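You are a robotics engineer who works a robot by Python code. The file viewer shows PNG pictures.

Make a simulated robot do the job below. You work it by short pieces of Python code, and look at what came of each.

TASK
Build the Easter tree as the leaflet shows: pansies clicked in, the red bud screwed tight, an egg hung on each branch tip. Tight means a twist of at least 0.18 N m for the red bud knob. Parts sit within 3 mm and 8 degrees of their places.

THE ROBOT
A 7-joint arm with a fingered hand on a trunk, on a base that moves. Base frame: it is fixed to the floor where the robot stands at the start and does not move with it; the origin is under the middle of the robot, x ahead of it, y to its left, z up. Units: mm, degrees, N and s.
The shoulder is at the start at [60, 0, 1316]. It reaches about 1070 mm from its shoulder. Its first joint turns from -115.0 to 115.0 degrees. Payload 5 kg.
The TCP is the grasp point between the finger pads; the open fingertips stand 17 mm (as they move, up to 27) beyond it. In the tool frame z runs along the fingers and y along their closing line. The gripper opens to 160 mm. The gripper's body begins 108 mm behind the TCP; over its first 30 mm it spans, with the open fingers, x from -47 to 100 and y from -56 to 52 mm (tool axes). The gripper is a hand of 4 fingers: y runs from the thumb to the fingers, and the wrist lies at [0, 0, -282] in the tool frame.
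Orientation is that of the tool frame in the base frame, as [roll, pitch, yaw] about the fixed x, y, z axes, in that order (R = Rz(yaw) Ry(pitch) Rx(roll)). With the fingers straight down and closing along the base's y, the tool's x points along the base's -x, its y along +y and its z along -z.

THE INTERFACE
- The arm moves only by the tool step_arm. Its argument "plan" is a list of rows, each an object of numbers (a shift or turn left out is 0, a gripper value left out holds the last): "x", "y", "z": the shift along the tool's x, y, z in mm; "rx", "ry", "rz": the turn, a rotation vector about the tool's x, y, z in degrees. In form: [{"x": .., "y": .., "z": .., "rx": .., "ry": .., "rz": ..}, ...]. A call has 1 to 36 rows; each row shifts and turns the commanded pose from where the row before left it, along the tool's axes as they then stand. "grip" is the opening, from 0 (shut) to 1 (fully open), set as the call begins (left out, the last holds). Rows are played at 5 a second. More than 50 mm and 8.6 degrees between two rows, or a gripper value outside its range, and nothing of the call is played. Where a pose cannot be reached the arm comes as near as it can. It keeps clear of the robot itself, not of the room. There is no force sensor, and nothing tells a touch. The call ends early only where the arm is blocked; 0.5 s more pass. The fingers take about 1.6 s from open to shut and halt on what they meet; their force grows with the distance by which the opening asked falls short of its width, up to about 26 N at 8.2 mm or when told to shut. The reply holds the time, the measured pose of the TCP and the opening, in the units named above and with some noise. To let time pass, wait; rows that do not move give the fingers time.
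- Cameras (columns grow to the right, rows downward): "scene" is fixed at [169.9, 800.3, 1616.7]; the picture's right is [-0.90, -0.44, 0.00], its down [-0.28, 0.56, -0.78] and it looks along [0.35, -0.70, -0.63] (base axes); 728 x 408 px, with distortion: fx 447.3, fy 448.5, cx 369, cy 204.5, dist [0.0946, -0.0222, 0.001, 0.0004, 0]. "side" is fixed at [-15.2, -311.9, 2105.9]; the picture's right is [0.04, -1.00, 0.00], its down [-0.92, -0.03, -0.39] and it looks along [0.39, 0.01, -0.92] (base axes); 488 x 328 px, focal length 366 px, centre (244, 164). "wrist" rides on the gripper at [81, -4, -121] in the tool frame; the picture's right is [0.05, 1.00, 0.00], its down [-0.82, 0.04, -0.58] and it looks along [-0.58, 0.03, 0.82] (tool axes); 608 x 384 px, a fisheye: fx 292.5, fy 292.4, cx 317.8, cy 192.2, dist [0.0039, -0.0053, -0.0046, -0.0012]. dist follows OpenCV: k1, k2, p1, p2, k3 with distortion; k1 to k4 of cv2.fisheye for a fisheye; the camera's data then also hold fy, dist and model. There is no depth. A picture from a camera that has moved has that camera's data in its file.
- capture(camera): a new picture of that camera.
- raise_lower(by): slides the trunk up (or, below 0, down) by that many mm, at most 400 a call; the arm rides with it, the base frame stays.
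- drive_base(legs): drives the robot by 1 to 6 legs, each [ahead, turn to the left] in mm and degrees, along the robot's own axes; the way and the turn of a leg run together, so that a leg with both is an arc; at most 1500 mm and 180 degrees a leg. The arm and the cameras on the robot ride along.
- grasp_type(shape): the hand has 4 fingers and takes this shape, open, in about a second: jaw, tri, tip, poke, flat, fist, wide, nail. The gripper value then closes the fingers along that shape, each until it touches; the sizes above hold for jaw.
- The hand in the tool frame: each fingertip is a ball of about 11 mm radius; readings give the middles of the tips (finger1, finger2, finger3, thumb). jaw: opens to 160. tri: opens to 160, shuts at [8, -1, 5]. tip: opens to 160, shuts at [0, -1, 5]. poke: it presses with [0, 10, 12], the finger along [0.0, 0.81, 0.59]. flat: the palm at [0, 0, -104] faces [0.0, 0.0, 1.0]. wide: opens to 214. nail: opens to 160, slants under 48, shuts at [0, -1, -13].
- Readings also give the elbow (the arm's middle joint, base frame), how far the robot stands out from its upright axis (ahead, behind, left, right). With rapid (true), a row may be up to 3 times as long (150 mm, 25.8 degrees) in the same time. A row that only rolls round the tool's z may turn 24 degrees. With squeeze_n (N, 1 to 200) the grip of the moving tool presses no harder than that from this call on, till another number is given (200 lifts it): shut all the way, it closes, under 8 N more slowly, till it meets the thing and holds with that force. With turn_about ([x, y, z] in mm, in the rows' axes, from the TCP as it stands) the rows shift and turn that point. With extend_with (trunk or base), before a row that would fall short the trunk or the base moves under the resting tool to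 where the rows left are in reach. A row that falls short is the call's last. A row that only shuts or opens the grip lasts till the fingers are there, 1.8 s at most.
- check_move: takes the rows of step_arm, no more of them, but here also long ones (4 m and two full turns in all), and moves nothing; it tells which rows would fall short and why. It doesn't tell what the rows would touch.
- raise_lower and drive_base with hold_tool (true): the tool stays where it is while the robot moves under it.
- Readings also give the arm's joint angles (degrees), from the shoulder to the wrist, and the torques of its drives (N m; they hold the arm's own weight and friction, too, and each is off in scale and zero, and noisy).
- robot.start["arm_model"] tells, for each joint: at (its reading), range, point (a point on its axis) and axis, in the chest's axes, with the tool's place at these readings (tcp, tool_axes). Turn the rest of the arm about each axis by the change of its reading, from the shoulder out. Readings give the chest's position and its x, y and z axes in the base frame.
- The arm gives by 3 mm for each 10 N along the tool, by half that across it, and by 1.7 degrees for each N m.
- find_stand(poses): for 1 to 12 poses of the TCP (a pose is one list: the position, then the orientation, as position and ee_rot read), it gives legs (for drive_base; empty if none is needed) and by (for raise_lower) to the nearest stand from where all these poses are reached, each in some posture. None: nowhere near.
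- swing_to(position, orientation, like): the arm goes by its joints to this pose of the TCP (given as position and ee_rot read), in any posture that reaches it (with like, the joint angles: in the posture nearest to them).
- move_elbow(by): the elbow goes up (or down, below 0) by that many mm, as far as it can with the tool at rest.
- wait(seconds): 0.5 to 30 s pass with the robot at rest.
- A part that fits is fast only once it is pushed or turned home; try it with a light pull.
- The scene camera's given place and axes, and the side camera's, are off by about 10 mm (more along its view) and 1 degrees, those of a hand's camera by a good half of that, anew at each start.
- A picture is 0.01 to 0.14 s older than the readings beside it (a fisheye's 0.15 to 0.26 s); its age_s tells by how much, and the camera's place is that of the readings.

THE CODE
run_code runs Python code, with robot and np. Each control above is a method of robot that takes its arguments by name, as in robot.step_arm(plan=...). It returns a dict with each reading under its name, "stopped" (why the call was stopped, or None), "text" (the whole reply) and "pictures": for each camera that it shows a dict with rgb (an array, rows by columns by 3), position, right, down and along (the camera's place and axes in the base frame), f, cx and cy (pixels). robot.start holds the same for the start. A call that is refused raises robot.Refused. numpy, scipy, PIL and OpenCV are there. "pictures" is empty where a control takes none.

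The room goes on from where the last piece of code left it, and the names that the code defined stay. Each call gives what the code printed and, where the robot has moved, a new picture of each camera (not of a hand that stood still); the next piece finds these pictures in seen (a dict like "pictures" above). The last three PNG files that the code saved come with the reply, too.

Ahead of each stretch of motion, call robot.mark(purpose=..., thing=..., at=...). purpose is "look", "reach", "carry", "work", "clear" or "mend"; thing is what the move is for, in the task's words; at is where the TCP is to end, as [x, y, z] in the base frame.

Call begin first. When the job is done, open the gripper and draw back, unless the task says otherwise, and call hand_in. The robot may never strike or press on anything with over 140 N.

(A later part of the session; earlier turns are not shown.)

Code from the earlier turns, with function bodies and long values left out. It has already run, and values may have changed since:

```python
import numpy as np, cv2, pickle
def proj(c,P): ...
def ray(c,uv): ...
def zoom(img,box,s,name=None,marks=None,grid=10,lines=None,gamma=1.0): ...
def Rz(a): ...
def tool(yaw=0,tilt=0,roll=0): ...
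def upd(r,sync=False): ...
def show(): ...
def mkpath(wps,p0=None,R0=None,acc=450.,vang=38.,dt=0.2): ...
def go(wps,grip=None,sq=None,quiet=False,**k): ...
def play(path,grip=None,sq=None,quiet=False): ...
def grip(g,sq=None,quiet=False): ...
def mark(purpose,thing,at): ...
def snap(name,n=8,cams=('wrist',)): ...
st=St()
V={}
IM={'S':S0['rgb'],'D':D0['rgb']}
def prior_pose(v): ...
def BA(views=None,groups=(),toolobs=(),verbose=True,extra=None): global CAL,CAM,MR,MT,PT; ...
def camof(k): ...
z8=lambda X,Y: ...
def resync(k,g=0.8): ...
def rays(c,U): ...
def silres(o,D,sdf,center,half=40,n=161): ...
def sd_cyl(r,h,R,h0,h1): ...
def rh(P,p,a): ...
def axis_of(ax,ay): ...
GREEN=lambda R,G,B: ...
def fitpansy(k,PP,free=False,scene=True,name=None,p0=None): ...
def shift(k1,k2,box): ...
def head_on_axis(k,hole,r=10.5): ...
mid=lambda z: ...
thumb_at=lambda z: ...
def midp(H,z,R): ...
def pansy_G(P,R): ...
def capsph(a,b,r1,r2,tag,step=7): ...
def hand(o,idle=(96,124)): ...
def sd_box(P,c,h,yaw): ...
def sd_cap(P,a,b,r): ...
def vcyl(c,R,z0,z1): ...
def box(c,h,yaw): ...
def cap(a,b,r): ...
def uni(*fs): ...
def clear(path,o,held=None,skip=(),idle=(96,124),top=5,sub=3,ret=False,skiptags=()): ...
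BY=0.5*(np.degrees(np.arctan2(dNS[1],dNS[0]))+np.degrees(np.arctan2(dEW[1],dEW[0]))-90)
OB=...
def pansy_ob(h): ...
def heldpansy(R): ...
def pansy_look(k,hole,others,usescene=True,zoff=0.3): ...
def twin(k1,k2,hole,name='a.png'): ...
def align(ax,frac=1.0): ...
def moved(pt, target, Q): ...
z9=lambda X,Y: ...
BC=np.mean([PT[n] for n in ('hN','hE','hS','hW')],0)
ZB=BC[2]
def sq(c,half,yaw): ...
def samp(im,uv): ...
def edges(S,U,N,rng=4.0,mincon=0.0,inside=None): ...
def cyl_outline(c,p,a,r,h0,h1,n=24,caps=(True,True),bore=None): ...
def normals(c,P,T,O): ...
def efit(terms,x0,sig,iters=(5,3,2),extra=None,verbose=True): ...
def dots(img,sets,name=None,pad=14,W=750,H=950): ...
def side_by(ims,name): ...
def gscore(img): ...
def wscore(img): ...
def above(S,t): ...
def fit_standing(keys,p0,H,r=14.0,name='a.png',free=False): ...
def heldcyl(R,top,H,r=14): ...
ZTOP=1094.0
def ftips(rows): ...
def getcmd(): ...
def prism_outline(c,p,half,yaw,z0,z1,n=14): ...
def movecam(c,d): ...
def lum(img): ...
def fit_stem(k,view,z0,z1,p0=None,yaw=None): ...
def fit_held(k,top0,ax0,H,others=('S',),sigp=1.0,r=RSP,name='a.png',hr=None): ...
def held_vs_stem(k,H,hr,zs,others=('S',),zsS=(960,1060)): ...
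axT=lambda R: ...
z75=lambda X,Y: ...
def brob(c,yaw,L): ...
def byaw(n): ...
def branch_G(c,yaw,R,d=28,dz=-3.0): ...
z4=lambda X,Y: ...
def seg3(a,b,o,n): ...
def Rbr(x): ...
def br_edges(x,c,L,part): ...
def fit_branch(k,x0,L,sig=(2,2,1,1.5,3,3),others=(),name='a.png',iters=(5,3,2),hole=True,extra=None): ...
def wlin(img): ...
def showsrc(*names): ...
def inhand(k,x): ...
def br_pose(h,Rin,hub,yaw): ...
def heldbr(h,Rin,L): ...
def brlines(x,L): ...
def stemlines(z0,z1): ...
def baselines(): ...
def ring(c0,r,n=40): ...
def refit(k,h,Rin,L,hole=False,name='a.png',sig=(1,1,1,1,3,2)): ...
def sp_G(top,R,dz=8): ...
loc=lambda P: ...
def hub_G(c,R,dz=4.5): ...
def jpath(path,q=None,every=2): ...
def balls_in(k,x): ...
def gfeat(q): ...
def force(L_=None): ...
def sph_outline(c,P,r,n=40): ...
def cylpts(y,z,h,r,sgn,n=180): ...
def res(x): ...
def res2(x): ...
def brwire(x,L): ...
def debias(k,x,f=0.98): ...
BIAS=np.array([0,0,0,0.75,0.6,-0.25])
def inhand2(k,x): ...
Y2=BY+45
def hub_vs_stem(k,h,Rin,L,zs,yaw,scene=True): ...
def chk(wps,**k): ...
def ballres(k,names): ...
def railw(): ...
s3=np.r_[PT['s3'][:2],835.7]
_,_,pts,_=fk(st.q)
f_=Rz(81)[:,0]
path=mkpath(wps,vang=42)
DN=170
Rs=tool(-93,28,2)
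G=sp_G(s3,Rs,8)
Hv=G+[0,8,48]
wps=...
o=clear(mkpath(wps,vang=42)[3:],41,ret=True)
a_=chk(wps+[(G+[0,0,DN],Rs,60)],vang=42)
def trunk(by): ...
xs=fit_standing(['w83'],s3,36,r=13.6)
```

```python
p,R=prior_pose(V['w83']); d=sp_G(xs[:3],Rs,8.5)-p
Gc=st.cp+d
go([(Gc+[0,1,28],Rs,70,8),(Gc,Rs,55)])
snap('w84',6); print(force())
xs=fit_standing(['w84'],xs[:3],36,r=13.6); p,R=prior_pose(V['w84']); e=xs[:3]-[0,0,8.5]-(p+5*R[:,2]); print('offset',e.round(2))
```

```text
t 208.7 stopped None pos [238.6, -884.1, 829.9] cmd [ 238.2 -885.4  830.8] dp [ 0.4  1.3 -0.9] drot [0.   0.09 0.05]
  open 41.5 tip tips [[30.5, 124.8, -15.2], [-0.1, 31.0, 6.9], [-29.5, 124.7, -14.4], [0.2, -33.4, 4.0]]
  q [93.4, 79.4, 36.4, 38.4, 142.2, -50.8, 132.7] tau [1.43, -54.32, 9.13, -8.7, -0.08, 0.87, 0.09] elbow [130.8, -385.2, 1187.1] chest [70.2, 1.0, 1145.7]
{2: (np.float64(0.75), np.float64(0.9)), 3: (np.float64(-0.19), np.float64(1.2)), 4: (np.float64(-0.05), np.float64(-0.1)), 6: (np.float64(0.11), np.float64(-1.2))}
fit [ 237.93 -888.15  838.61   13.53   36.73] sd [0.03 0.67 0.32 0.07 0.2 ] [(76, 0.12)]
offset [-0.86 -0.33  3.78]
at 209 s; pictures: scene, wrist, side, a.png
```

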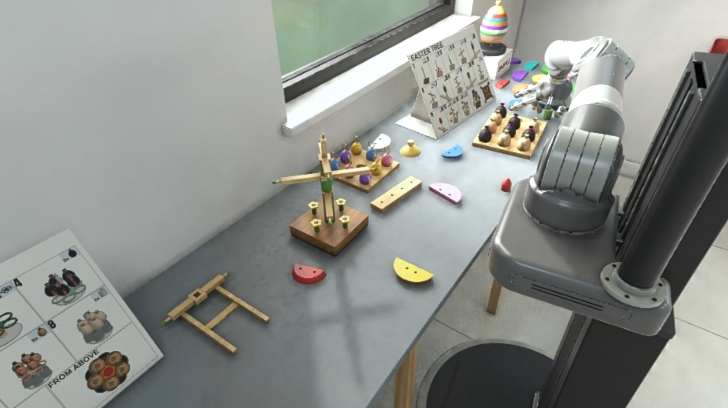

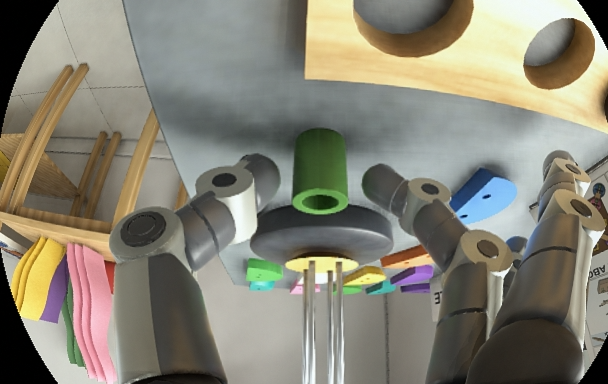

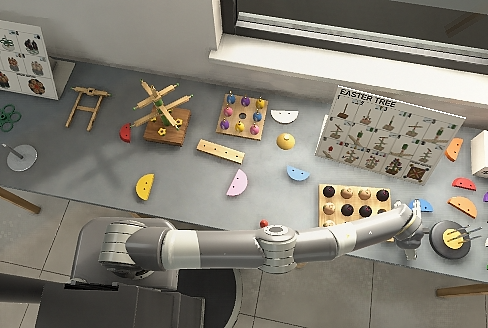

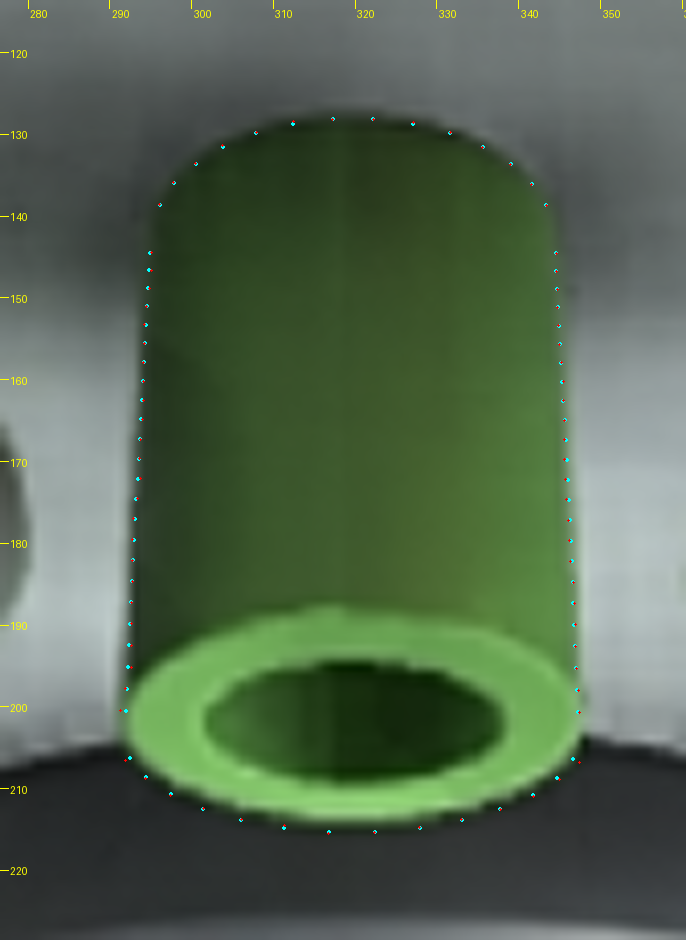

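```python
Gc=st.cp+[-0.6,0,1.8]
up=Rs.T@[0,0,1.]; topT=np.array([0,0,5.])+10*up; aT=up.copy()
D0w=np.r_[PT['D0'][:2],822.6]; RD_=tool(80.3+44-90,21,2.5); GD=hub_G(D0w,RD_,4.5); R4=tool(Y2+44-90,21,2.5); P4=hub_G(np.r_[BC[:2],ZTOP+22],R4)
for hd in (-20,0,20):
    Rt=tool(hd,28,2); Pp=np.r_[BC[:2],ZTOP+36+10]-Rt@topT; Pq=np.r_[BC[:2],ZB+232]-Rt@topT
    wps=[(Gc+[0,4,75],Rs,130,35),([330,-640,1050],tool(-68,28,2),220,90),(Pp+[-60,-130,10],tool(hd-12,28,2),220,60),(Pp,Rt,120)]
    w2=[(Pq,Rt,100),(Pq-70*Rz(hd)[:,0]+[0,0,25],Rt,200),([620,220,1070],tool(25,24),220),(GD+[0,0,40],RD_,200),(GD,RD_,100)]
    w3=[([740,280,1080],tool(24,21),200),(P4,R4,150),(P4-[0,0,36],R4,100)]
    print(hd,chk(wps+w2[:1]),chk(wps+w2),chk(wps+w2+w3))
OB.pop('s3',None); clear(mkpath(wps,p0=Gc),25,held=heldcyl(Rs,10,36),idle=(104,124),top=7)
```

```text
-20 would fall short: row 14, 15, 16, 17, 18, 19, 21 (row 14: jo ... (row 14: joint 1, 5 at its end (1 is at the shoulder); short by 43.0 mm and 3.0 degrees; another posture of th would fall short: row 9, 10, 11, 12, 13, 14, 15, 16, 17, 18, ... (row 9: joint 1, 5 at its end (1 is at the shoulder); short by 44.0 mm and 3.0 degrees; another posture of the would fall short: row 7, 8, 9, 10, 11, 12, 13, 14, 15, 16, 1 ... (row 7: joint 1, 5 at its end (1 is at the shoulder); short by 131.0 mm and 8.0 degrees; another posture of th
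0 would fall short: row 13, 14, 15, 16, 17, 18 (row 13: joint  ... (row 13: joint 1, 5 at its end (1 is at the shoulder); short by 33.0 mm and 3.0 degrees; another posture of th would fall short: row 8, 9, 10, 11, 12, 13, 14, 15, 16, 17,  ... (row 8: joint 1, 5 at its end (1 is at the shoulder); short by 34.0 mm and 3.0 degrees; another posture of the would fall short: row 6, 7, 8, 9, 10, 11, 12, 13, 14, 15, 16 ... (row 6: joint 1, 5 at its end (1 is at the shoulder); short by 43.0 mm and 4.0 degrees; another posture of the
20 would fall short: row 12, 13, 14, 15, 16, 18 (row 12: joint  ... (row 12: joint 1, 5 at its end (1 is at the shoulder); short by 9.0 mm and 1.0 degrees; another posture of the would fall short: row 8, 9, 10, 11, 12, 13, 14, 15, 16, 17,  ... (row 8: joint 1, 5 at its end (1 is at the shoulder); short by 53.0 mm and 6.0 degrees; another posture of the would fall short: row 6, 7, 8, 9, 10, 11, 12, 13, 14, 15, 16 ... (row 6: joint 1, 5 at its end (1 is at the shoulder); short by 55.0 mm and 7.0 degrees; another posture of the
clear [(-5.2, 'table', 'held', np.float64(0.0)), (3.0, 'stem', 'held', np.float64(1.0)), (14.9, 'eggs2', 'idle30', np.float64(0.0)), (23.7, 'blue2', 'idle30', np.float64(0.0)), (65.6, 'br3', 'held', np.float64(1.0)), (66.0, 'stand', 'held', np.float64(0.0)), (77.6, 'sp2', 'held', np.float64(1.0))]
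at 209 s; pictures: scene, wrist, side
```

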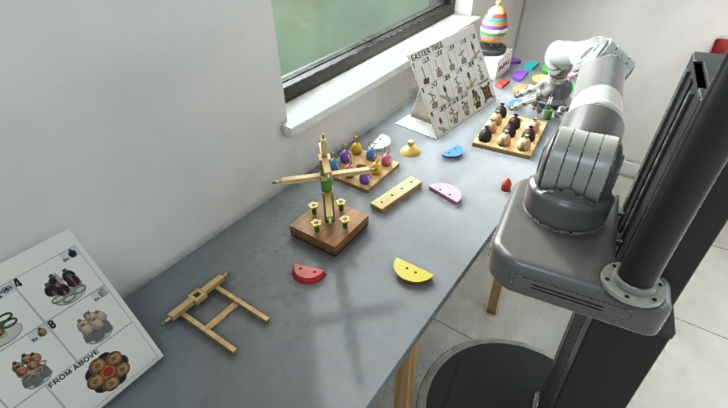

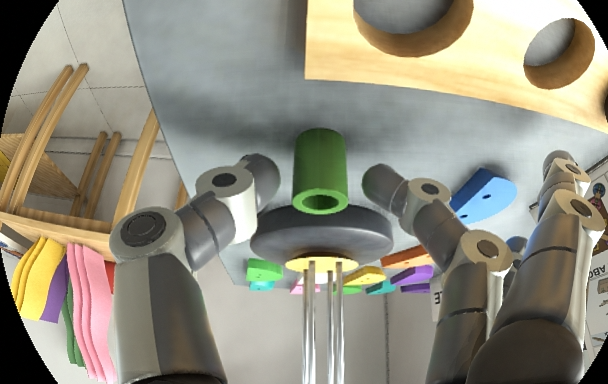

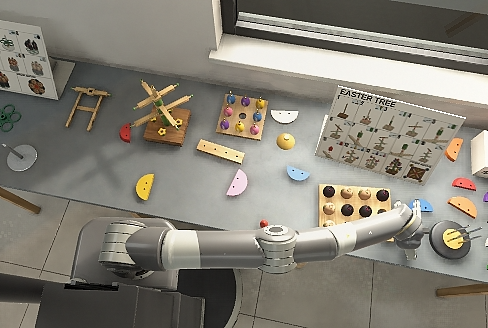

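```python
sh=lambda W:[(np.array(w[0])-[0,0,DN],)+tuple(w[1:]) for w in W]
for hd in (-20,0,20):
    Rt=tool(hd,28,2); Pp=np.r_[BC[:2],ZTOP+36+10]-Rt@topT; Pq=np.r_[BC[:2],ZB+232]-Rt@topT
    wps=[(Gc+[0,2,22+DN],Rs,130,0),([340,-640,1085],tool(-68,28,2),220,90),(Pp+[-60,-130,10],tool(hd-12,28,2),220,60),(Pp,Rt,120)]
    w2=[(Pq,Rt,100),(Pq-70*Rz(hd)[:,0]+[0,0,25],Rt,200),([620,220,1070],tool(25,24),220),(GD+[0,0,40],RD_,200),(GD,RD_,100)]
    w3=[([740,280,1080],tool(24,21),200),(P4,R4,150),(P4-[0,0,36],R4,100)]
    print(hd,chk(sh(wps+w2[:1])),chk(sh(wps+w2)),chk(sh(wps+w2+w3)))
```

```text
-20 ok ok ok
0 ok ok ok
20 ok ok ok
at 209 s; pictures: scene, wrist, side
```

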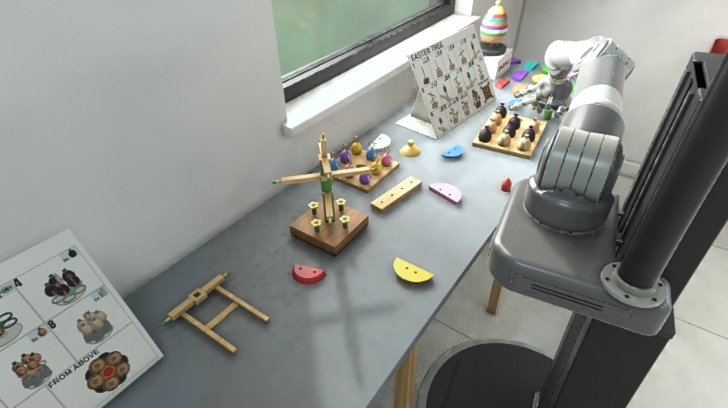

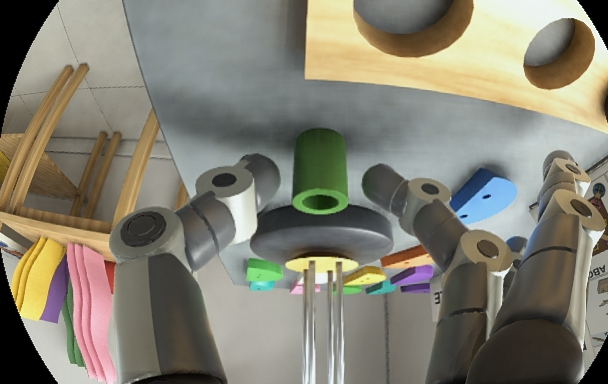

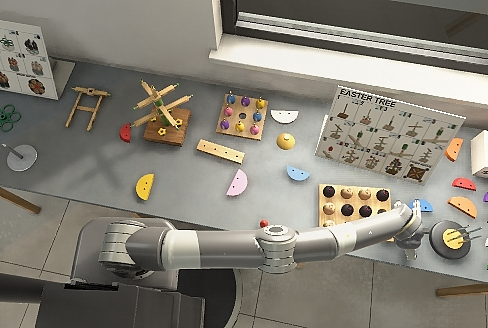

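```python
hd=-20; Rt=tool(hd,28,2); Pp=np.r_[BC[:2],ZTOP+36+10]-Rt@topT; Pq=np.r_[BC[:2],ZB+232]-Rt@topT
play([(st.cp,Rs),(Gc,Rs),(Gc,Rs),(Gc,Rs)]+mkpath([(Gc+[0,2,22],Rs,80)],p0=Gc)[1:],grip=0.0,sq=11)
if 19<st.r['opening']<29:
    mark('carry','short spacer',Pq); trunk(DN)
    wps=[([340,-640,1085],tool(-68,28,2),220,90),(Pp+[-60,-130,10],tool(hd-12,28,2),220,60),(Pp,Rt,120)]
    o=clear(mkpath(wps),25,held=heldcyl(Rs,10,36),ret=True); a_=chk(wps+[(Pq,Rt,100)]); print(o[:3],a_)
    if a_=='ok' and o[0][0]>2 and o[1][0]>15:
        go(wps); snap('w85',8,cams=('wrist','scene','side'))
        t,a,b,xs=held_vs_stem('w85',36,20,(1040,1070))
        p,R=prior_pose(V['w85']); print('top in tool',R.T@(t-p),topT,b)
```

```text
t 210.3 stopped None pos [238.7, -882.6, 854.4] cmd [ 237.6 -883.4  854.6] dp [ 1.1  0.8 -0.2] drot [0.   0.09 0.05]
  open 24.2 tip tips [[29.9, 111.7, -5.3], [0.0, 22.5, 6.2], [-29.9, 112.6, -4.3], [-0.3, -24.3, 4.8]]
  q [94.2, 76.7, 36.8, 40.6, 142.8, -51.9, 133.5] tau [1.75, -54.08, 9.07, -8.77, -0.1, 0.79, 0.09] elbow [125.4, -381.5, 1202.0] chest [70.2, 0.9, 1145.7]
 chest moved [ -1.   -1.2 170. ]
cmd fix [ 0.35  0.62 -0.65] [0.014 0.011 0.006] rms 0.43
t 212.9 stopped None pos [238.0, -883.9, 1022.4] cmd [ 238.  -882.8 1023.9] dp [ 0.  -1.1 -1.5] drot [-0.01  0.08  0.05]
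  open 23.8 tip tips [[29.6, 94.6, 4.2], [0.0, 22.5, 6.2], [-29.9, 94.0, 5.2], [-0.3, -24.3, 4.8]]
  q [94.2, 77.1, 37.1, 40.1, 142.5, -52.1, 133.4] tau [1.93, -55.09, 8.83, -8.53, -0.05, 0.74, 0.19] elbow [125.7, -385.4, 1373.7] chest [69.2, -0.3, 1315.7]
[(3.0, 'stem', 'held', np.float64(1.0)), (65.6, 'br3', 'held', np.float64(1.0)), (77.6, 'sp2', 'held', np.float64(1.0))] ok
t 219.0 stopped None pos [659.2, 15.4, 1133.6] cmd [ 658.9   16.  1134.4] dp [ 0.3 -0.6 -0.8] drot [-0.23 -0.13 -0.19]
  open 23.5 tip tips [[29.6, 94.6, 4.2], [0.0, 22.5, 6.2], [-29.9, 94.0, 5.2], [0.6, -22.5, 4.0]]
  q [3.2, 16.2, 11.6, 128.2, 128.8, -19.7, 173.6] tau [1.33, -27.35, 2.42, -7.54, -0.16, 0.39, 0.15] elbow [274.5, -1.9, 1678.4] chest [69.1, 0.1, 1315.4]
fit [ 661.51   15.44 1140.18    0.69    1.26   13.4    13.5 ] sd [0.32 0.11 0.18 0.72 0.24 0.05 0.4 ] [(73, 0.16)]
fit [661.56  16.46   5.89] sd [1.41 0.38 0.07] [(28, 0.11)]
bottom - stem [array([  -0.49,   -1.81, 1104.19]), ('scene lateral', array([0.85, 0.53]), 0.66, 'wrist says', -1.38)] axis [0.69 1.26]
top in tool [-4.48005707  0.91807488 -4.04174928] [-4.69471563  0.30814427 -3.82409725] [ 661.0746925    14.65096189 1104.18638698]
at 219 s; pictures: scene, wrist, side, a.png, b.png
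```

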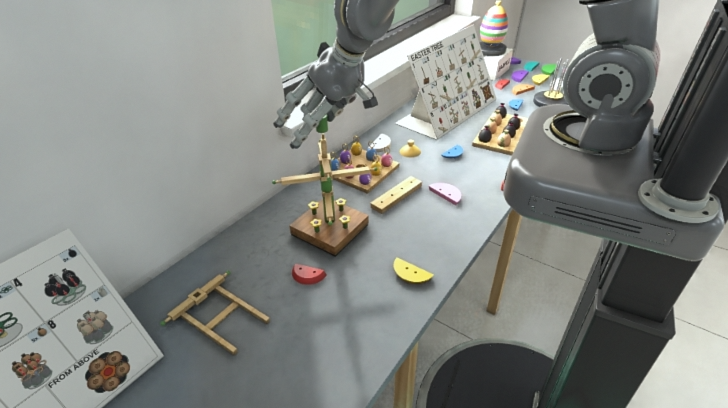

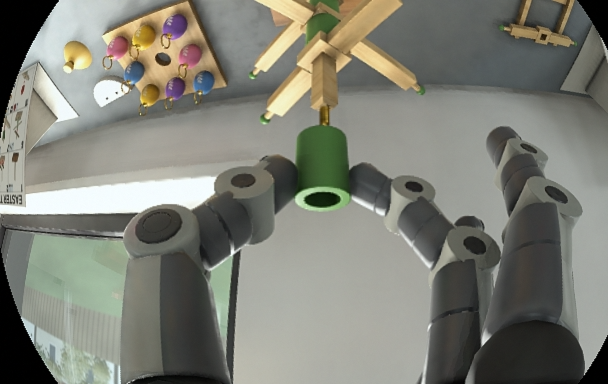

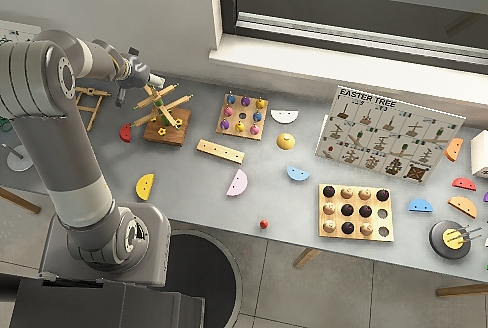

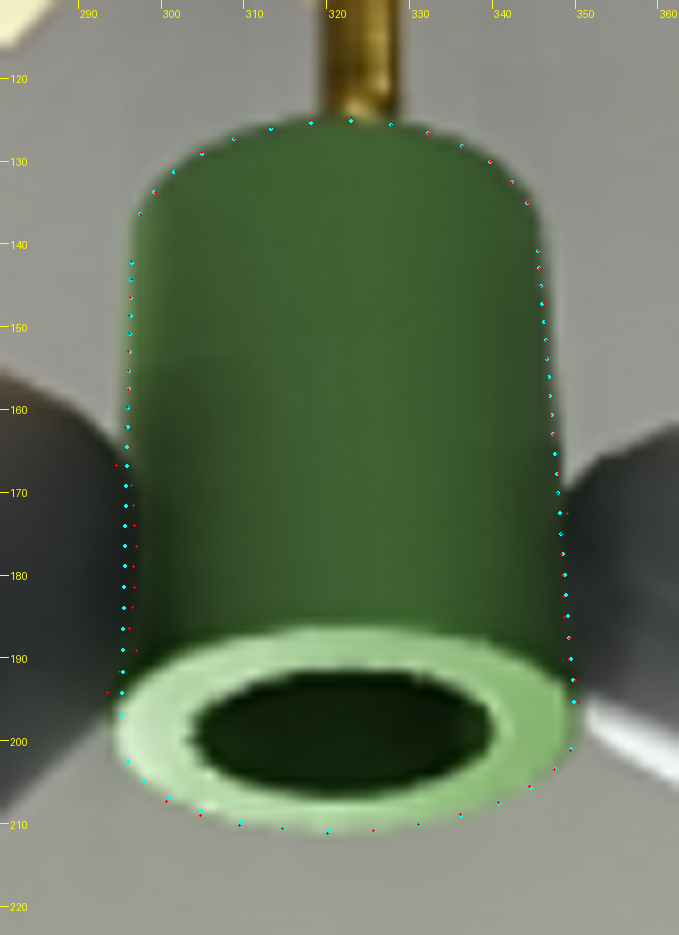

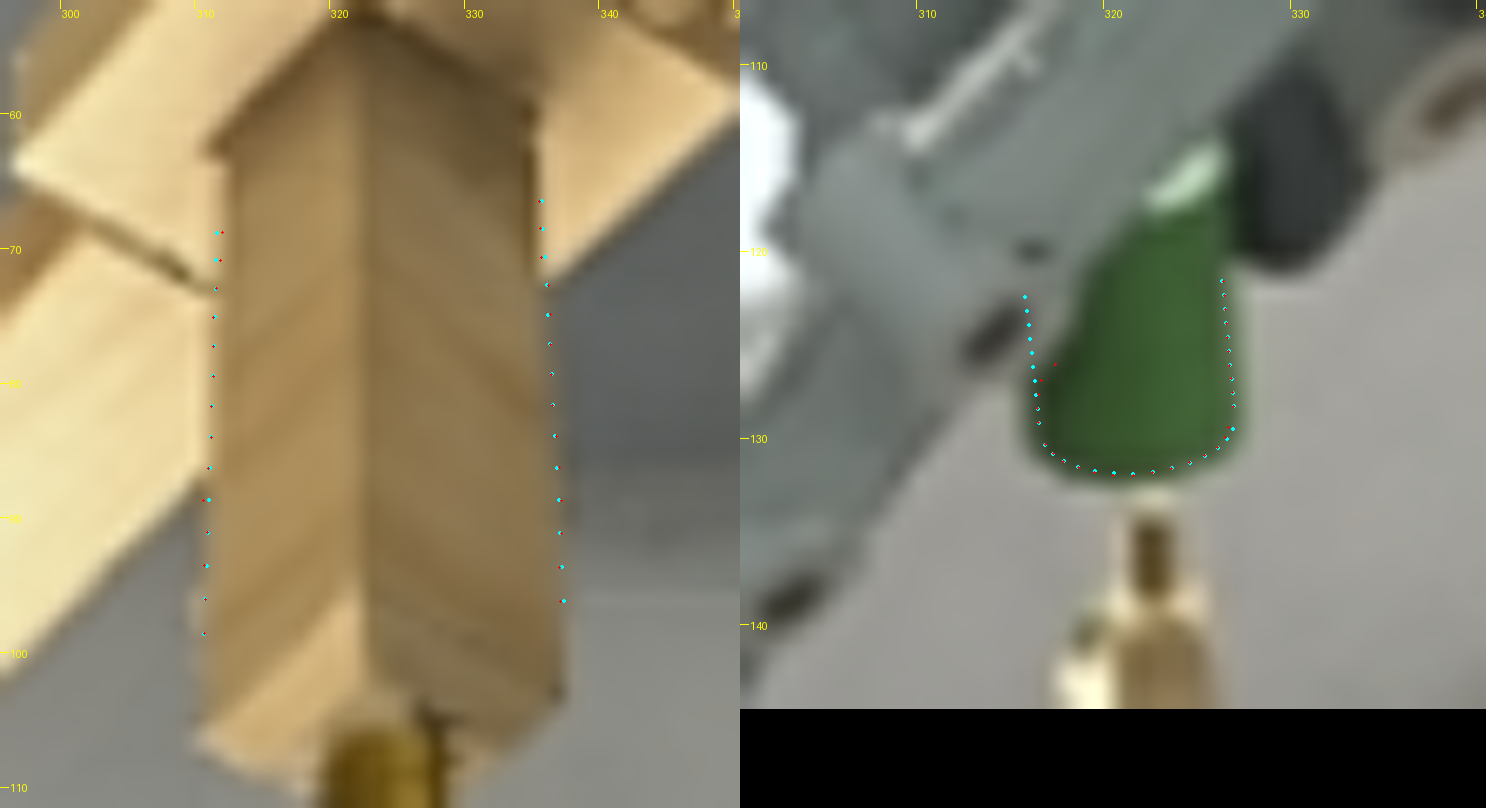

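```python
def corner_z(k,uv):
    c=camof(k); d=ray(c,uv); C4=[BC[:2]+(Rz(BY+45)@[a*6,b*6,0])[:2] for a,b in [(1,1),(1,-1),(-1,1),(-1,-1)]]
    C=min(C4,key=lambda q:np.linalg.norm(q-c['position'][:2])); t=(C-c['position'][:2])@d[:2]/(d[:2]@d[:2]); return (c['position']+t*d)[2].round(2), round(np.degrees(np.arcsin(-d[2])),1)
print(corner_z('w68',(321,121)),corner_z('w80',(324.3,118.8)),corner_z('w85',(322.3,93)))
c=camof('w85'); IM['w85']=V['w85']['rgb']; items=[]
for n in ('wh1','wh2','D1','D2'): print(n,proj(c,PT[n])[0].round(1))
ballres('w85',['D1','D2']); print(V['w85']['tp'],prior_pose(V['w85'])[0])
tips=[np.r_[BC[:2],ZB+z]+Rz(y)@[s*L,0,0] for z,y,L in((94,123,126),(142,37.5,126),(190,127,86)) for s in(1,-1)]
side_by([zoom(V['w85']['rgb'],(85,70,135,115),10,marks=proj(c,[PT['wh1'],PT['wh2']])),zoom(V['w85']['rgb'],(240,50,290,130),8,marks=proj(c,tips)),zoom(V['w85']['rgb'],(400,70,440,110),10,marks=proj(c,tips))],'a.png')
zoom(V['w85_side']['rgb'],(125,65,185,115),16,'b.png',lines=[proj(CAM['D'],ring(t,13.6)),proj(CAM['D'],ring(b,13.6))])
```

```text
(np.float64(1075.47), np.float64(47.9)) (np.float64(1072.82), np.float64(48.0)) (np.float64(1075.05), np.float64(46.5))
wh1 [116.4  92.4]
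wh2 [106.2  98.2]
D1 [573.6  42.8]
D2 [500.3  26.4]
w85 {'D1': array([2.7, 0.9]), 'D2': array([1.5, 1.6])}
[ 659.2   15.4 1133.6] [ 659.32652923   15.3992893  1134.47452284]
at 219 s; pictures: a.png, b.png
```

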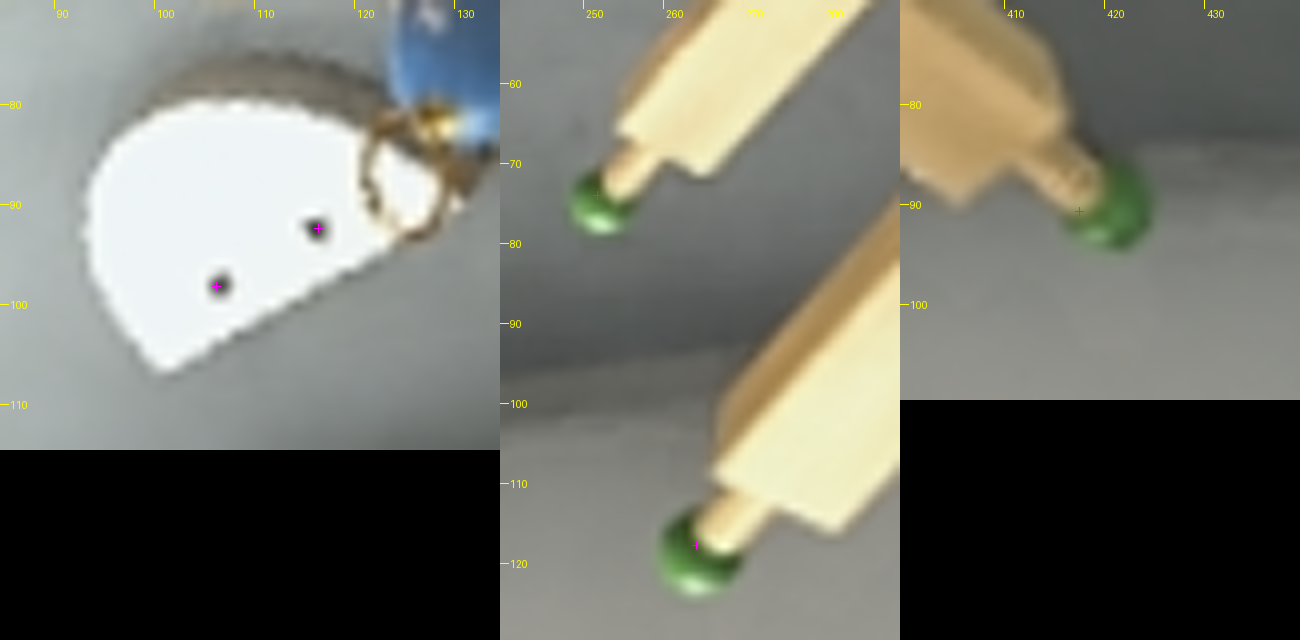

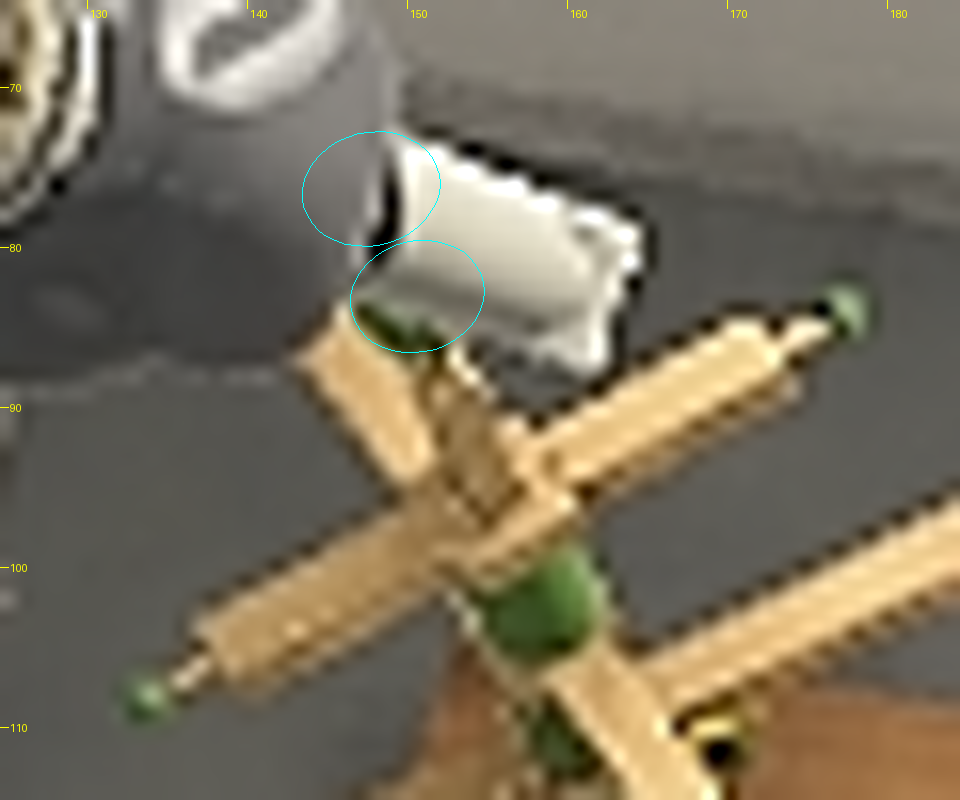

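```python
f_=Rz(-20)[:,0]; n_=Rz(-20)[:,1]
Q=align(a,0.7); p1,R1_=moved(b,b-0.9*f_+1.4*n_+[0,0,-13],Q)
p2=p1+[0,0,-36]
print(chk([(p1,R1_,40,4),(p2+[0,0,-30],R1_,38)]))
go([(p1,R1_,40,4),(p2,R1_,35)],sq=9,grip=0.0); print(force())
snap('w86',6,cams=('wrist','scene'))
print(shift('w85','w86',(296,140,346,190)),shift('w53_scene','w86_scene',(290,225,370,255)))
zoom(V['w86']['rgb'],(230,40,420,260),4,'c.png',grid=20)
```

```text
ok
t 221.1 stopped None pos [658.5, 17.4, 1084.5] cmd [ 658.3   17.2 1085.4] dp [ 0.2  0.2 -0.9] drot [ 0.15  0.21 -0.14]
  open 24.1 tip tips [[29.6, 94.6, 4.2], [0.0, 22.5, 6.2], [-29.9, 94.0, 5.2], [0.6, -22.5, 4.0]]
  q [-23.6, 23.0, -18.4, 129.5, 126.2, -4.6, 173.5] tau [2.52, -30.17, 0.45, -7.1, 0.01, 0.34, 0.08] elbow [305.7, 63.4, 1657.2] chest [69.4, 0.9, 1317.0]
{2: (np.float64(-1.59), np.float64(-3.2)), 3: (np.float64(0.23), np.float64(3.0)), 4: (np.float64(-0.6), np.float64(-1.8)), 6: (np.float64(0.06), np.float64(-2.5))}
[0.01 0.22] [ 0.03 -0.01]
at 221 s; pictures: scene, wrist, side, c.png
```

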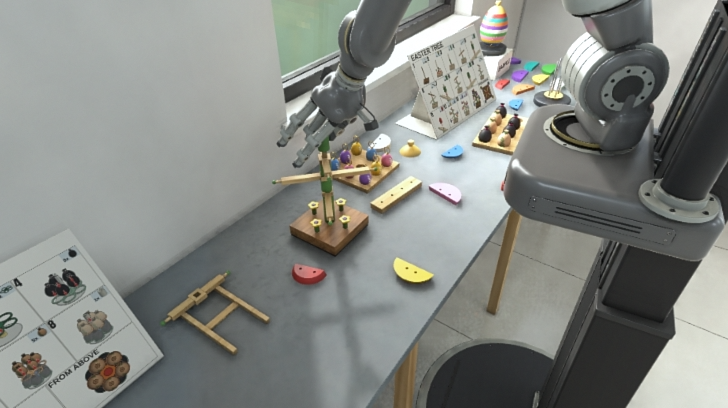

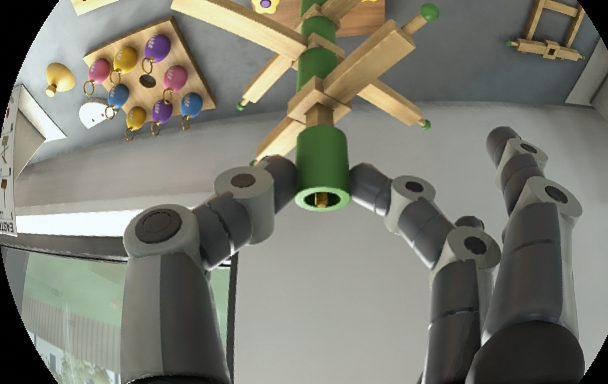

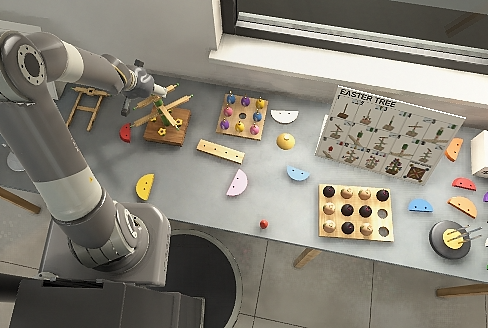

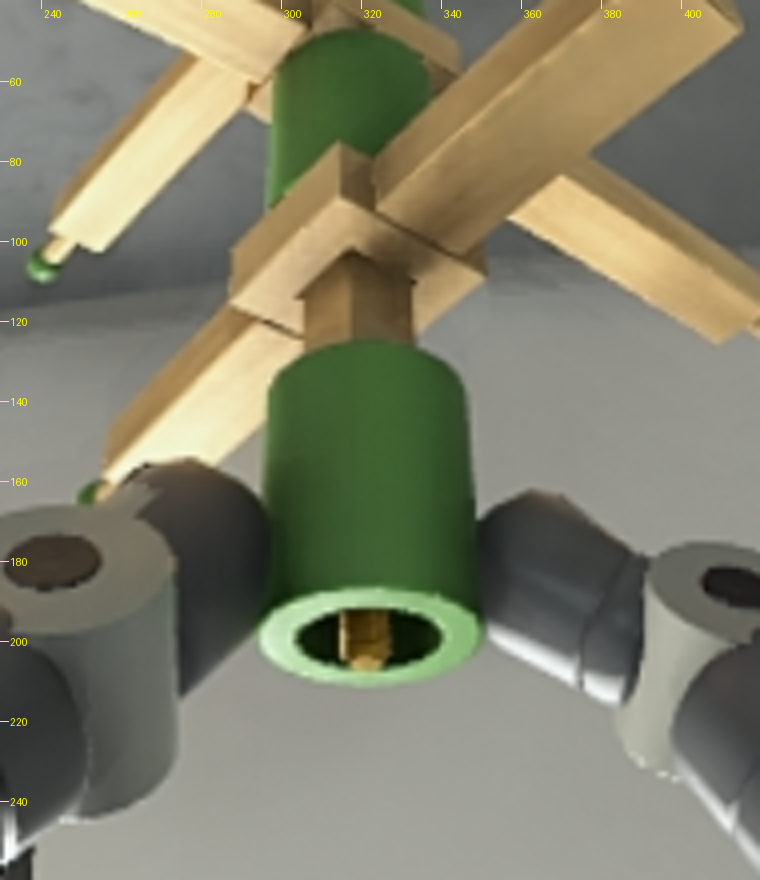

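```python
go([(st.cp-0.4*n_+[0,0,-23.6],st.cR,35)]); print(force())
snap('w87',6,cams=('wrist','scene'))
print(shift('w86','w87',(296,140,346,190)),shift('w53_scene','w87_scene',(290,225,370,255)))
zoom(V['w87']['rgb'],(230,40,420,260),4,'c.png',grid=20)
OB['sp3']=vcyl(BC[:2],13.6,ZB+196,ZB+232)
HvD=GD+[0,0,36]
wps=[(st.cp-55*f_+[0,0,22],st.cR,120,25),([585,140,1075],tool(5,27,2),200,50),([690,270,1000],tool(28,25,2.5),220,60),(HvD+[-16,-14,28],RD_,200,20),(HvD,RD_,100)]
path=mkpath(wps); clear(path,41,top=5); clear(path[3:],47,top=5); print(chk(wps+[(GD,RD_,60)]))
clear([(HvD,RD_),(GD,RD_)],47,idle=(124,),sub=20); clear([(GD+[0,0,.1],RD_),(GD,RD_)],35,idle=(110,))
```

```text
t 222.3 stopped None pos [658.2, 17.0, 1063.1] cmd [ 658.1   16.8 1061.8] dp [0.1 0.2 1.3] drot [-0.04 -0.04 -0.18]
  open 24.6 tip tips [[29.6, 94.6, 4.2], [0.0, 22.5, 6.2], [-29.9, 94.0, 5.2], [0.6, -22.5, 4.0]]
  q [-31.3, 27.7, -27.2, 129.7, 125.6, 1.7, 173.6] tau [1.59, -27.99, -1.38, -5.46, 0.06, 0.2, 0.18] elbow [320.6, 94.2, 1641.5] chest [68.3, -0.1, 1316.0]
{2: (np.float64(0.82), np.float64(1.8)), 3: (np.float64(-0.17), np.float64(-1.4)), 4: (np.float64(0.41), np.float64(1.3)), 6: (np.float64(-0.07), np.float64(3.1))}
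[-0.32  0.9 ] [ 0.02 -0.03]
clear [(6.4, 'sp3', 'ttip', np.float64(0.0)), (11.9, 'stem', 'ftip', np.float64(0.0)), (16.2, 'br3', 'ttip', np.float64(0.0)), (21.3, 'brD', 'ttip', np.float64(1.0)), (27.5, 'rails', 'idle30', np.float64(1.0))]
clear [(22.5, 'brD', 'ttip', np.float64(1.0)), (26.9, 'br3', 'ttip', np.float64(0.24)), (27.5, 'rails', 'idle30', np.float64(1.0)), (36.0, 'sp3', 'ttip', np.float64(0.0)), (37.8, 'table', 'idle30', np.float64(1.0))]
ok
clear [(2.5, 'brD', 'ftip', np.float64(0.9)), (4.2, 'table', 'ttip', np.float64(1.0)), (4.9, 'rails', 'ttip', np.float64(1.0)), (43.3, 'leaflet2', 'idle-30', np.float64(0.0)), (95.2, 'wall', 'tm', np.float64(0.0))]
clear [(-3.5, 'brD', 'ftip', np.float64(0.0)), (-0.7, 'rails', 'idle30', np.float64(1.0)), (4.5, 'table', 'ttip', np.float64(1.0)), (49.9, 'leaflet2', 'idle-30', np.float64(0.0)), (96.1, 'wall', 'tm', np.float64(0.0))]
at 222 s; pictures: scene, wrist, side, c.png
```

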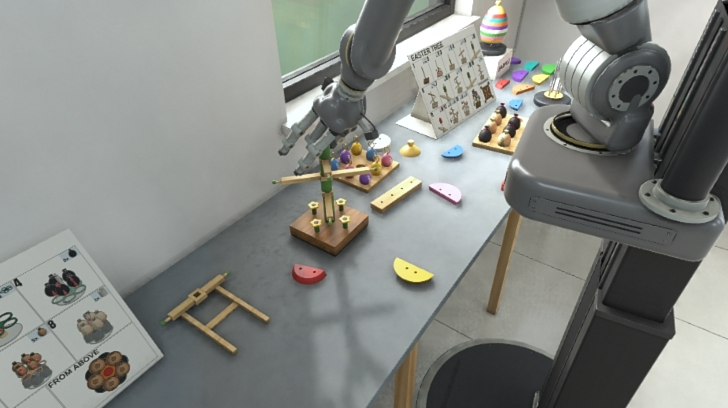

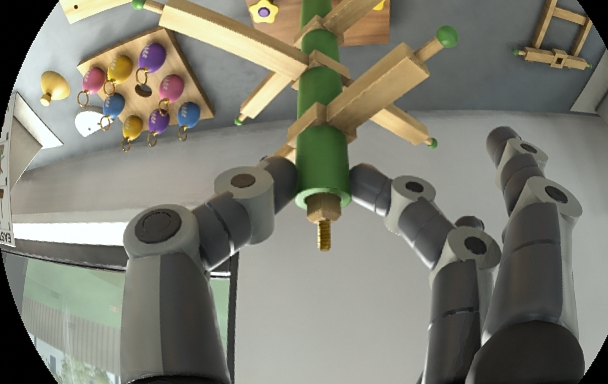

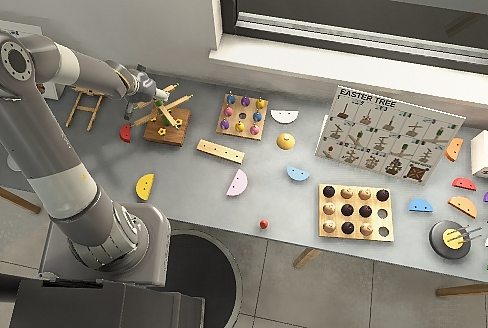

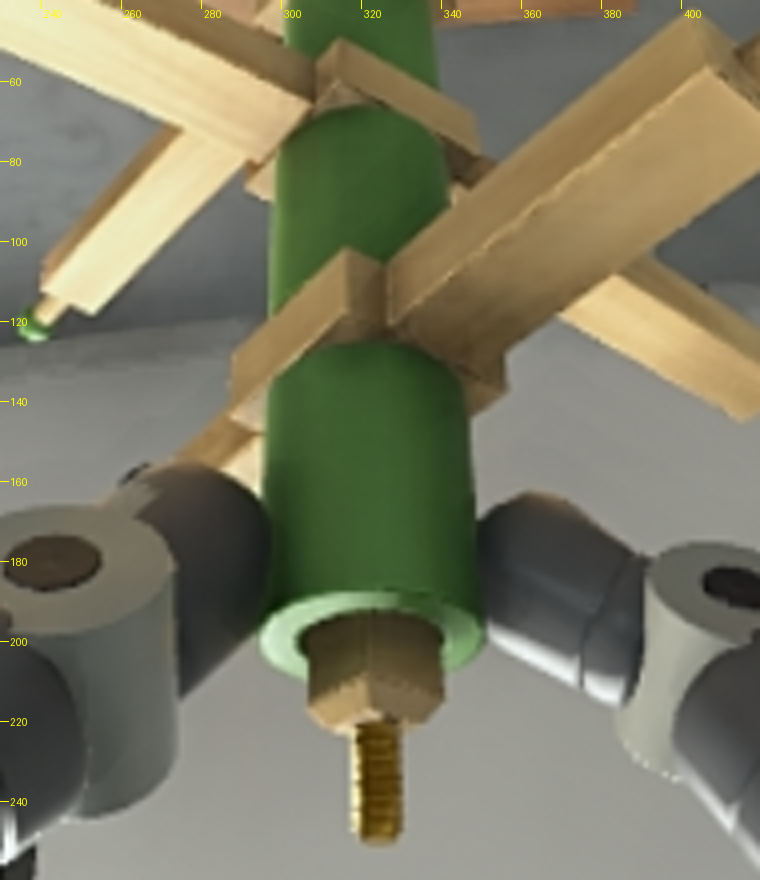

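```python
mark('clear','short spacer',wps[0][0]); grip(47.5/160,quiet=True)
mark('reach','short branch 4',GD); go(wps)
snap('w88',2); snap('w88',8,cams=('wrist','scene','side'))
x88=debias('w88',fit_branch('w88',debias('w88',np.r_[D0w,80.3,0,0],1/.98),86,sig=(3,3,2,1.5,.5,.5),name='a.png',iters=(7,5,3,2))); print(x88.round(2),D0w); ballres('w88',['D1','D2'])
```

```text
t 227.6 stopped None pos [805.5, 348.2, 857.2] cmd [805.4 349.6 858.8] dp [ 0.1 -1.4 -1.6] drot [-0.08 -0.05 -0.44]
  open 48.2 tip tips [[30.4, 125.3, -15.0], [0.3, 34.2, 6.1], [-30.2, 123.3, -14.7], [-0.1, -35.3, 3.9]]
  q [-5.1, 78.3, 35.5, 68.1, 130.5, -32.3, 121.7] tau [1.05, -48.07, 11.65, -6.38, -0.08, 0.83, 0.15] elbow [511.2, 55.4, 1361.0] chest [68.8, -0.2, 1315.8]
fit [811.15 353.11 819.07  81.16   0.8   -0.61] sd [0.25 0.22 0.33 0.21 0.3  0.34] [(47, 0.17), (22, 0.16)]
[809.21 351.52 821.49  81.16   0.8   -0.61] [806.79568778 350.81397144 822.6       ]
w88 {'D1': array([-6.6, 14.5]), 'D2': array([-0.2,  1.6])}
at 228 s; pictures: scene, wrist, side, a.png
```

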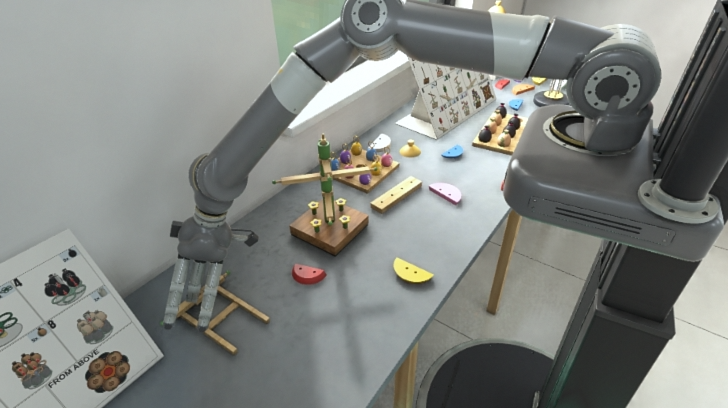

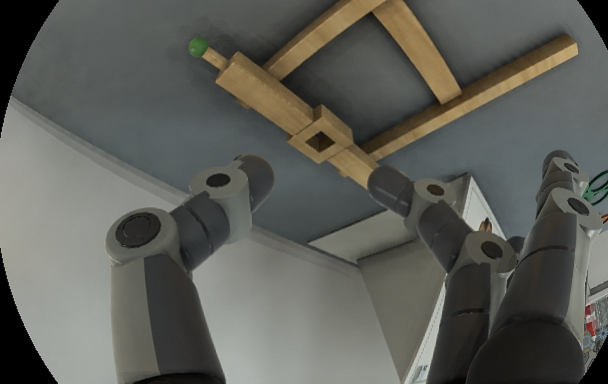

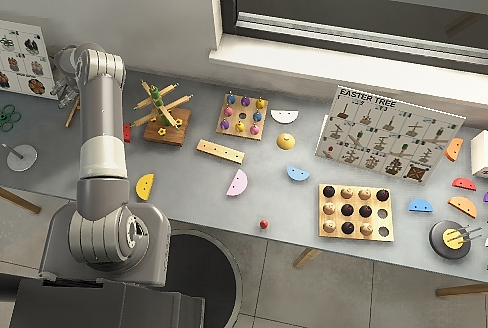

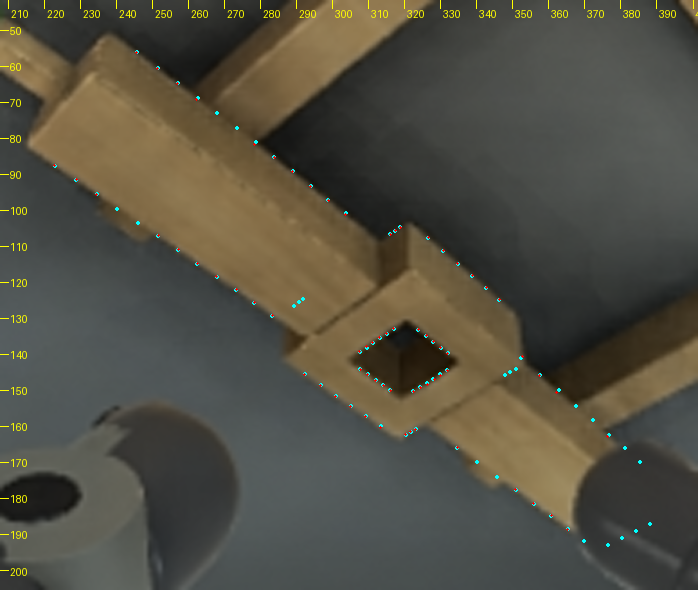

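```python
p,R=prior_pose(V['w88']); d=hub_G([808.7,351.2,822.2],RD_,4.0)-p; print(d)
Gc=st.cp+d
go([(Gc+[0,0,22],RD_,60,5),(Gc,RD_,38)]); print(force())
snap('w89',8)
x89=debias('w89',fit_branch('w89',debias('w89',x88,1/.98),86,sig=(3,3,2,1.5,.5,.5),name='a.png',iters=(7,5,3,2))); print(x89.round(2),balls_in('w89',x89-BIAS))
```

```text
[  2.20536985   1.44923661 -34.72823193]
t 229.0 stopped None pos [806.0, 351.2, 822.1] cmd [807.6 351.1 824. ] dp [-1.6  0.1 -1.9] drot [-0.08 -0.05 -0.34]
  open 48.2 tip tips [[30.4, 125.3, -15.0], [0.3, 34.2, 6.1], [-30.2, 123.3, -14.7], [-0.1, -35.3, 3.9]]
  q [-6.4, 82.7, 34.8, 64.0, 129.6, -31.1, 120.6] tau [1.36, -49.82, 11.32, -5.74, -0.05, 0.82, 0.22] elbow [511.0, 67.7, 1331.2] chest [68.8, 0.1, 1315.8]
{2: (np.float64(-0.42), np.float64(-0.6)), 3: (np.float64(0.0), np.float64(-0.0)), 4: (np.float64(0.2), np.float64(0.7)), 6: (np.float64(0.12), np.float64(-1.4))}
fit [809.4  353.09 820.46  81.72   1.01  -0.5 ] sd [0.21 0.19 0.21 0.14 0.14 0.29] [(55, 0.17), (22, 0.15)]
[807.54 351.55 822.14  81.72   1.01  -0.5 ] [array([25.3, 22.9, -4.2]), array([-25.1, -25.1,  -4.6])]
at 229 s; pictures: scene, wrist, side, a.png
```

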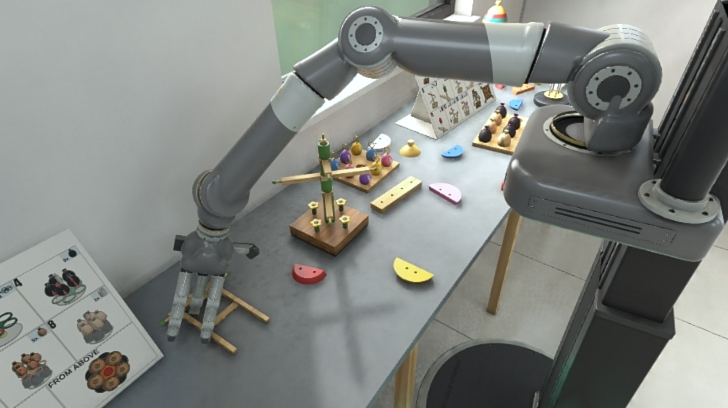

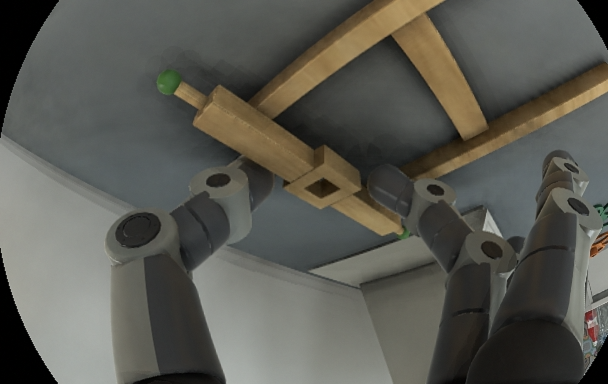

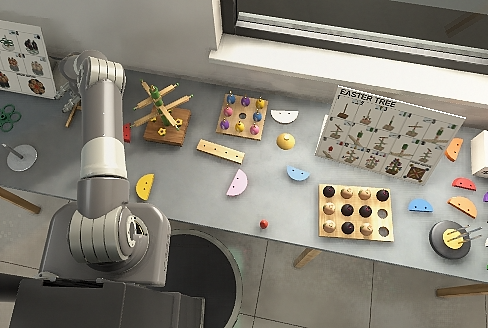

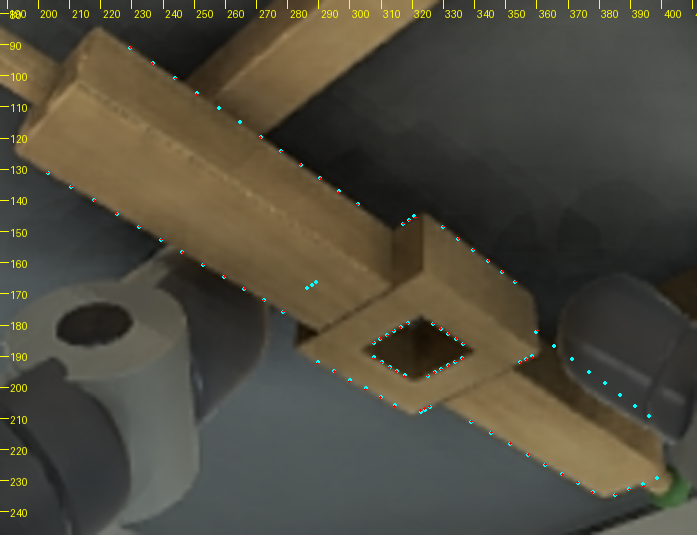

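```python
Gc=st.cp.copy(); hD,RDi=inhand2('w89',x89); print(hD); OB.pop('brD',None)
Ph,Rh=br_pose(hD,RDi,[BC[0],BC[1],ZTOP+12+11],Y2); Pf,_=br_pose(hD,RDi,[BC[0],BC[1],ZB+244],Y2)
wps=[(Gc+[0,0,55],RD_,90,22),([765,300,1070],tool(24,21,2.5),200,80),(Ph+[12,100,20],tool(-2,21,2.5),200,45),(Ph,Rh,140)]
path=mkpath(wps); o=clear(path[2:],35,held=heldbr(hD,RDi,86),ret=True); print(o[:4]); a_=chk(wps+[(Pf,Rh,100)]); print(a_,len(path))
if a_=='ok' and o[0][0]>=0.5 and o[1][0]>8:
    mark('carry','short branch 4',Pf)
    play([(Gc,RD_)]*3+path,grip=0.0,sq=16)
    snap('w90',8,cams=('wrist','scene','side'))
    x90,x90c,xs,n_,f_=hub_vs_stem('w90',hD,RDi,86,(1069,1075),Y2)
    zoom(V['w90']['rgb'],(260,80,380,220),7,'c.png',grid=10,lines=[proj(camof('w90'),l) for l in stemlines(1067,1075)+[ring(np.r_[BC[:2],ZB+232],13.6),ring(np.r_[BC[:2],1079],3)]])
```

```text
[-0.62058689  0.30188154  0.60376853]
[(2.0, 'stem', 'held', np.float64(1.0)), (19.5, 'rails', 'idle30', np.float64(0.0)), (28.6, 'sp3', 'held', np.float64(1.0)), (29.0, 'table', 'held', np.float64(0.0))]
ok 19
t 234.1 stopped None pos [662.7, 14.7, 1114.9] cmd [ 660.3   15.2 1117.3] dp [ 2.4 -0.5 -2.4] drot [ 0.05  0.16 -0.3 ]
  open 35.6 tip tips [[30.7, 94.2, 4.4], [-0.5, 27.1, 6.8], [-29.8, 98.3, 3.9], [0.2, -28.9, 3.9]]
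  q [26.5, 22.3, 32.9, 123.5, 145.1, -25.1, 145.2] tau [1.37, -27.46, 5.45, -8.13, -0.16, 0.53, 0.21] elbow [295.3, -59.6, 1662.6] chest [69.8, -1.0, 1316.1]
fit [ 663.83   14.26 1115.45   39.76    0.2     0.16] sd [0.31 0.05 0.23 0.14 0.13 0.34] [(51, 0.22), (22, 0.14)]
fit [660.95  14.82   6.11] sd [1.45 0.12 0.08] [(28, 0.06)]
hub [ 661.46   14.45 1117.13   39.01   -0.4     0.41] yaw err 2.16 | wrist: lateral -0.28 forward 0.5 | by readings -0.86 0.41
S 1 [283.7 130.6] [3.  3.4]
S -1 [358.9 121.6] [ 0.6 -0.4]
D 1 [136.6  64.4] [4.9 1.4]
D -1 [164.4  99.8] [-14.6   6. ]
at 234 s; pictures: scene, wrist, side, a.png, b.png, c.png
```

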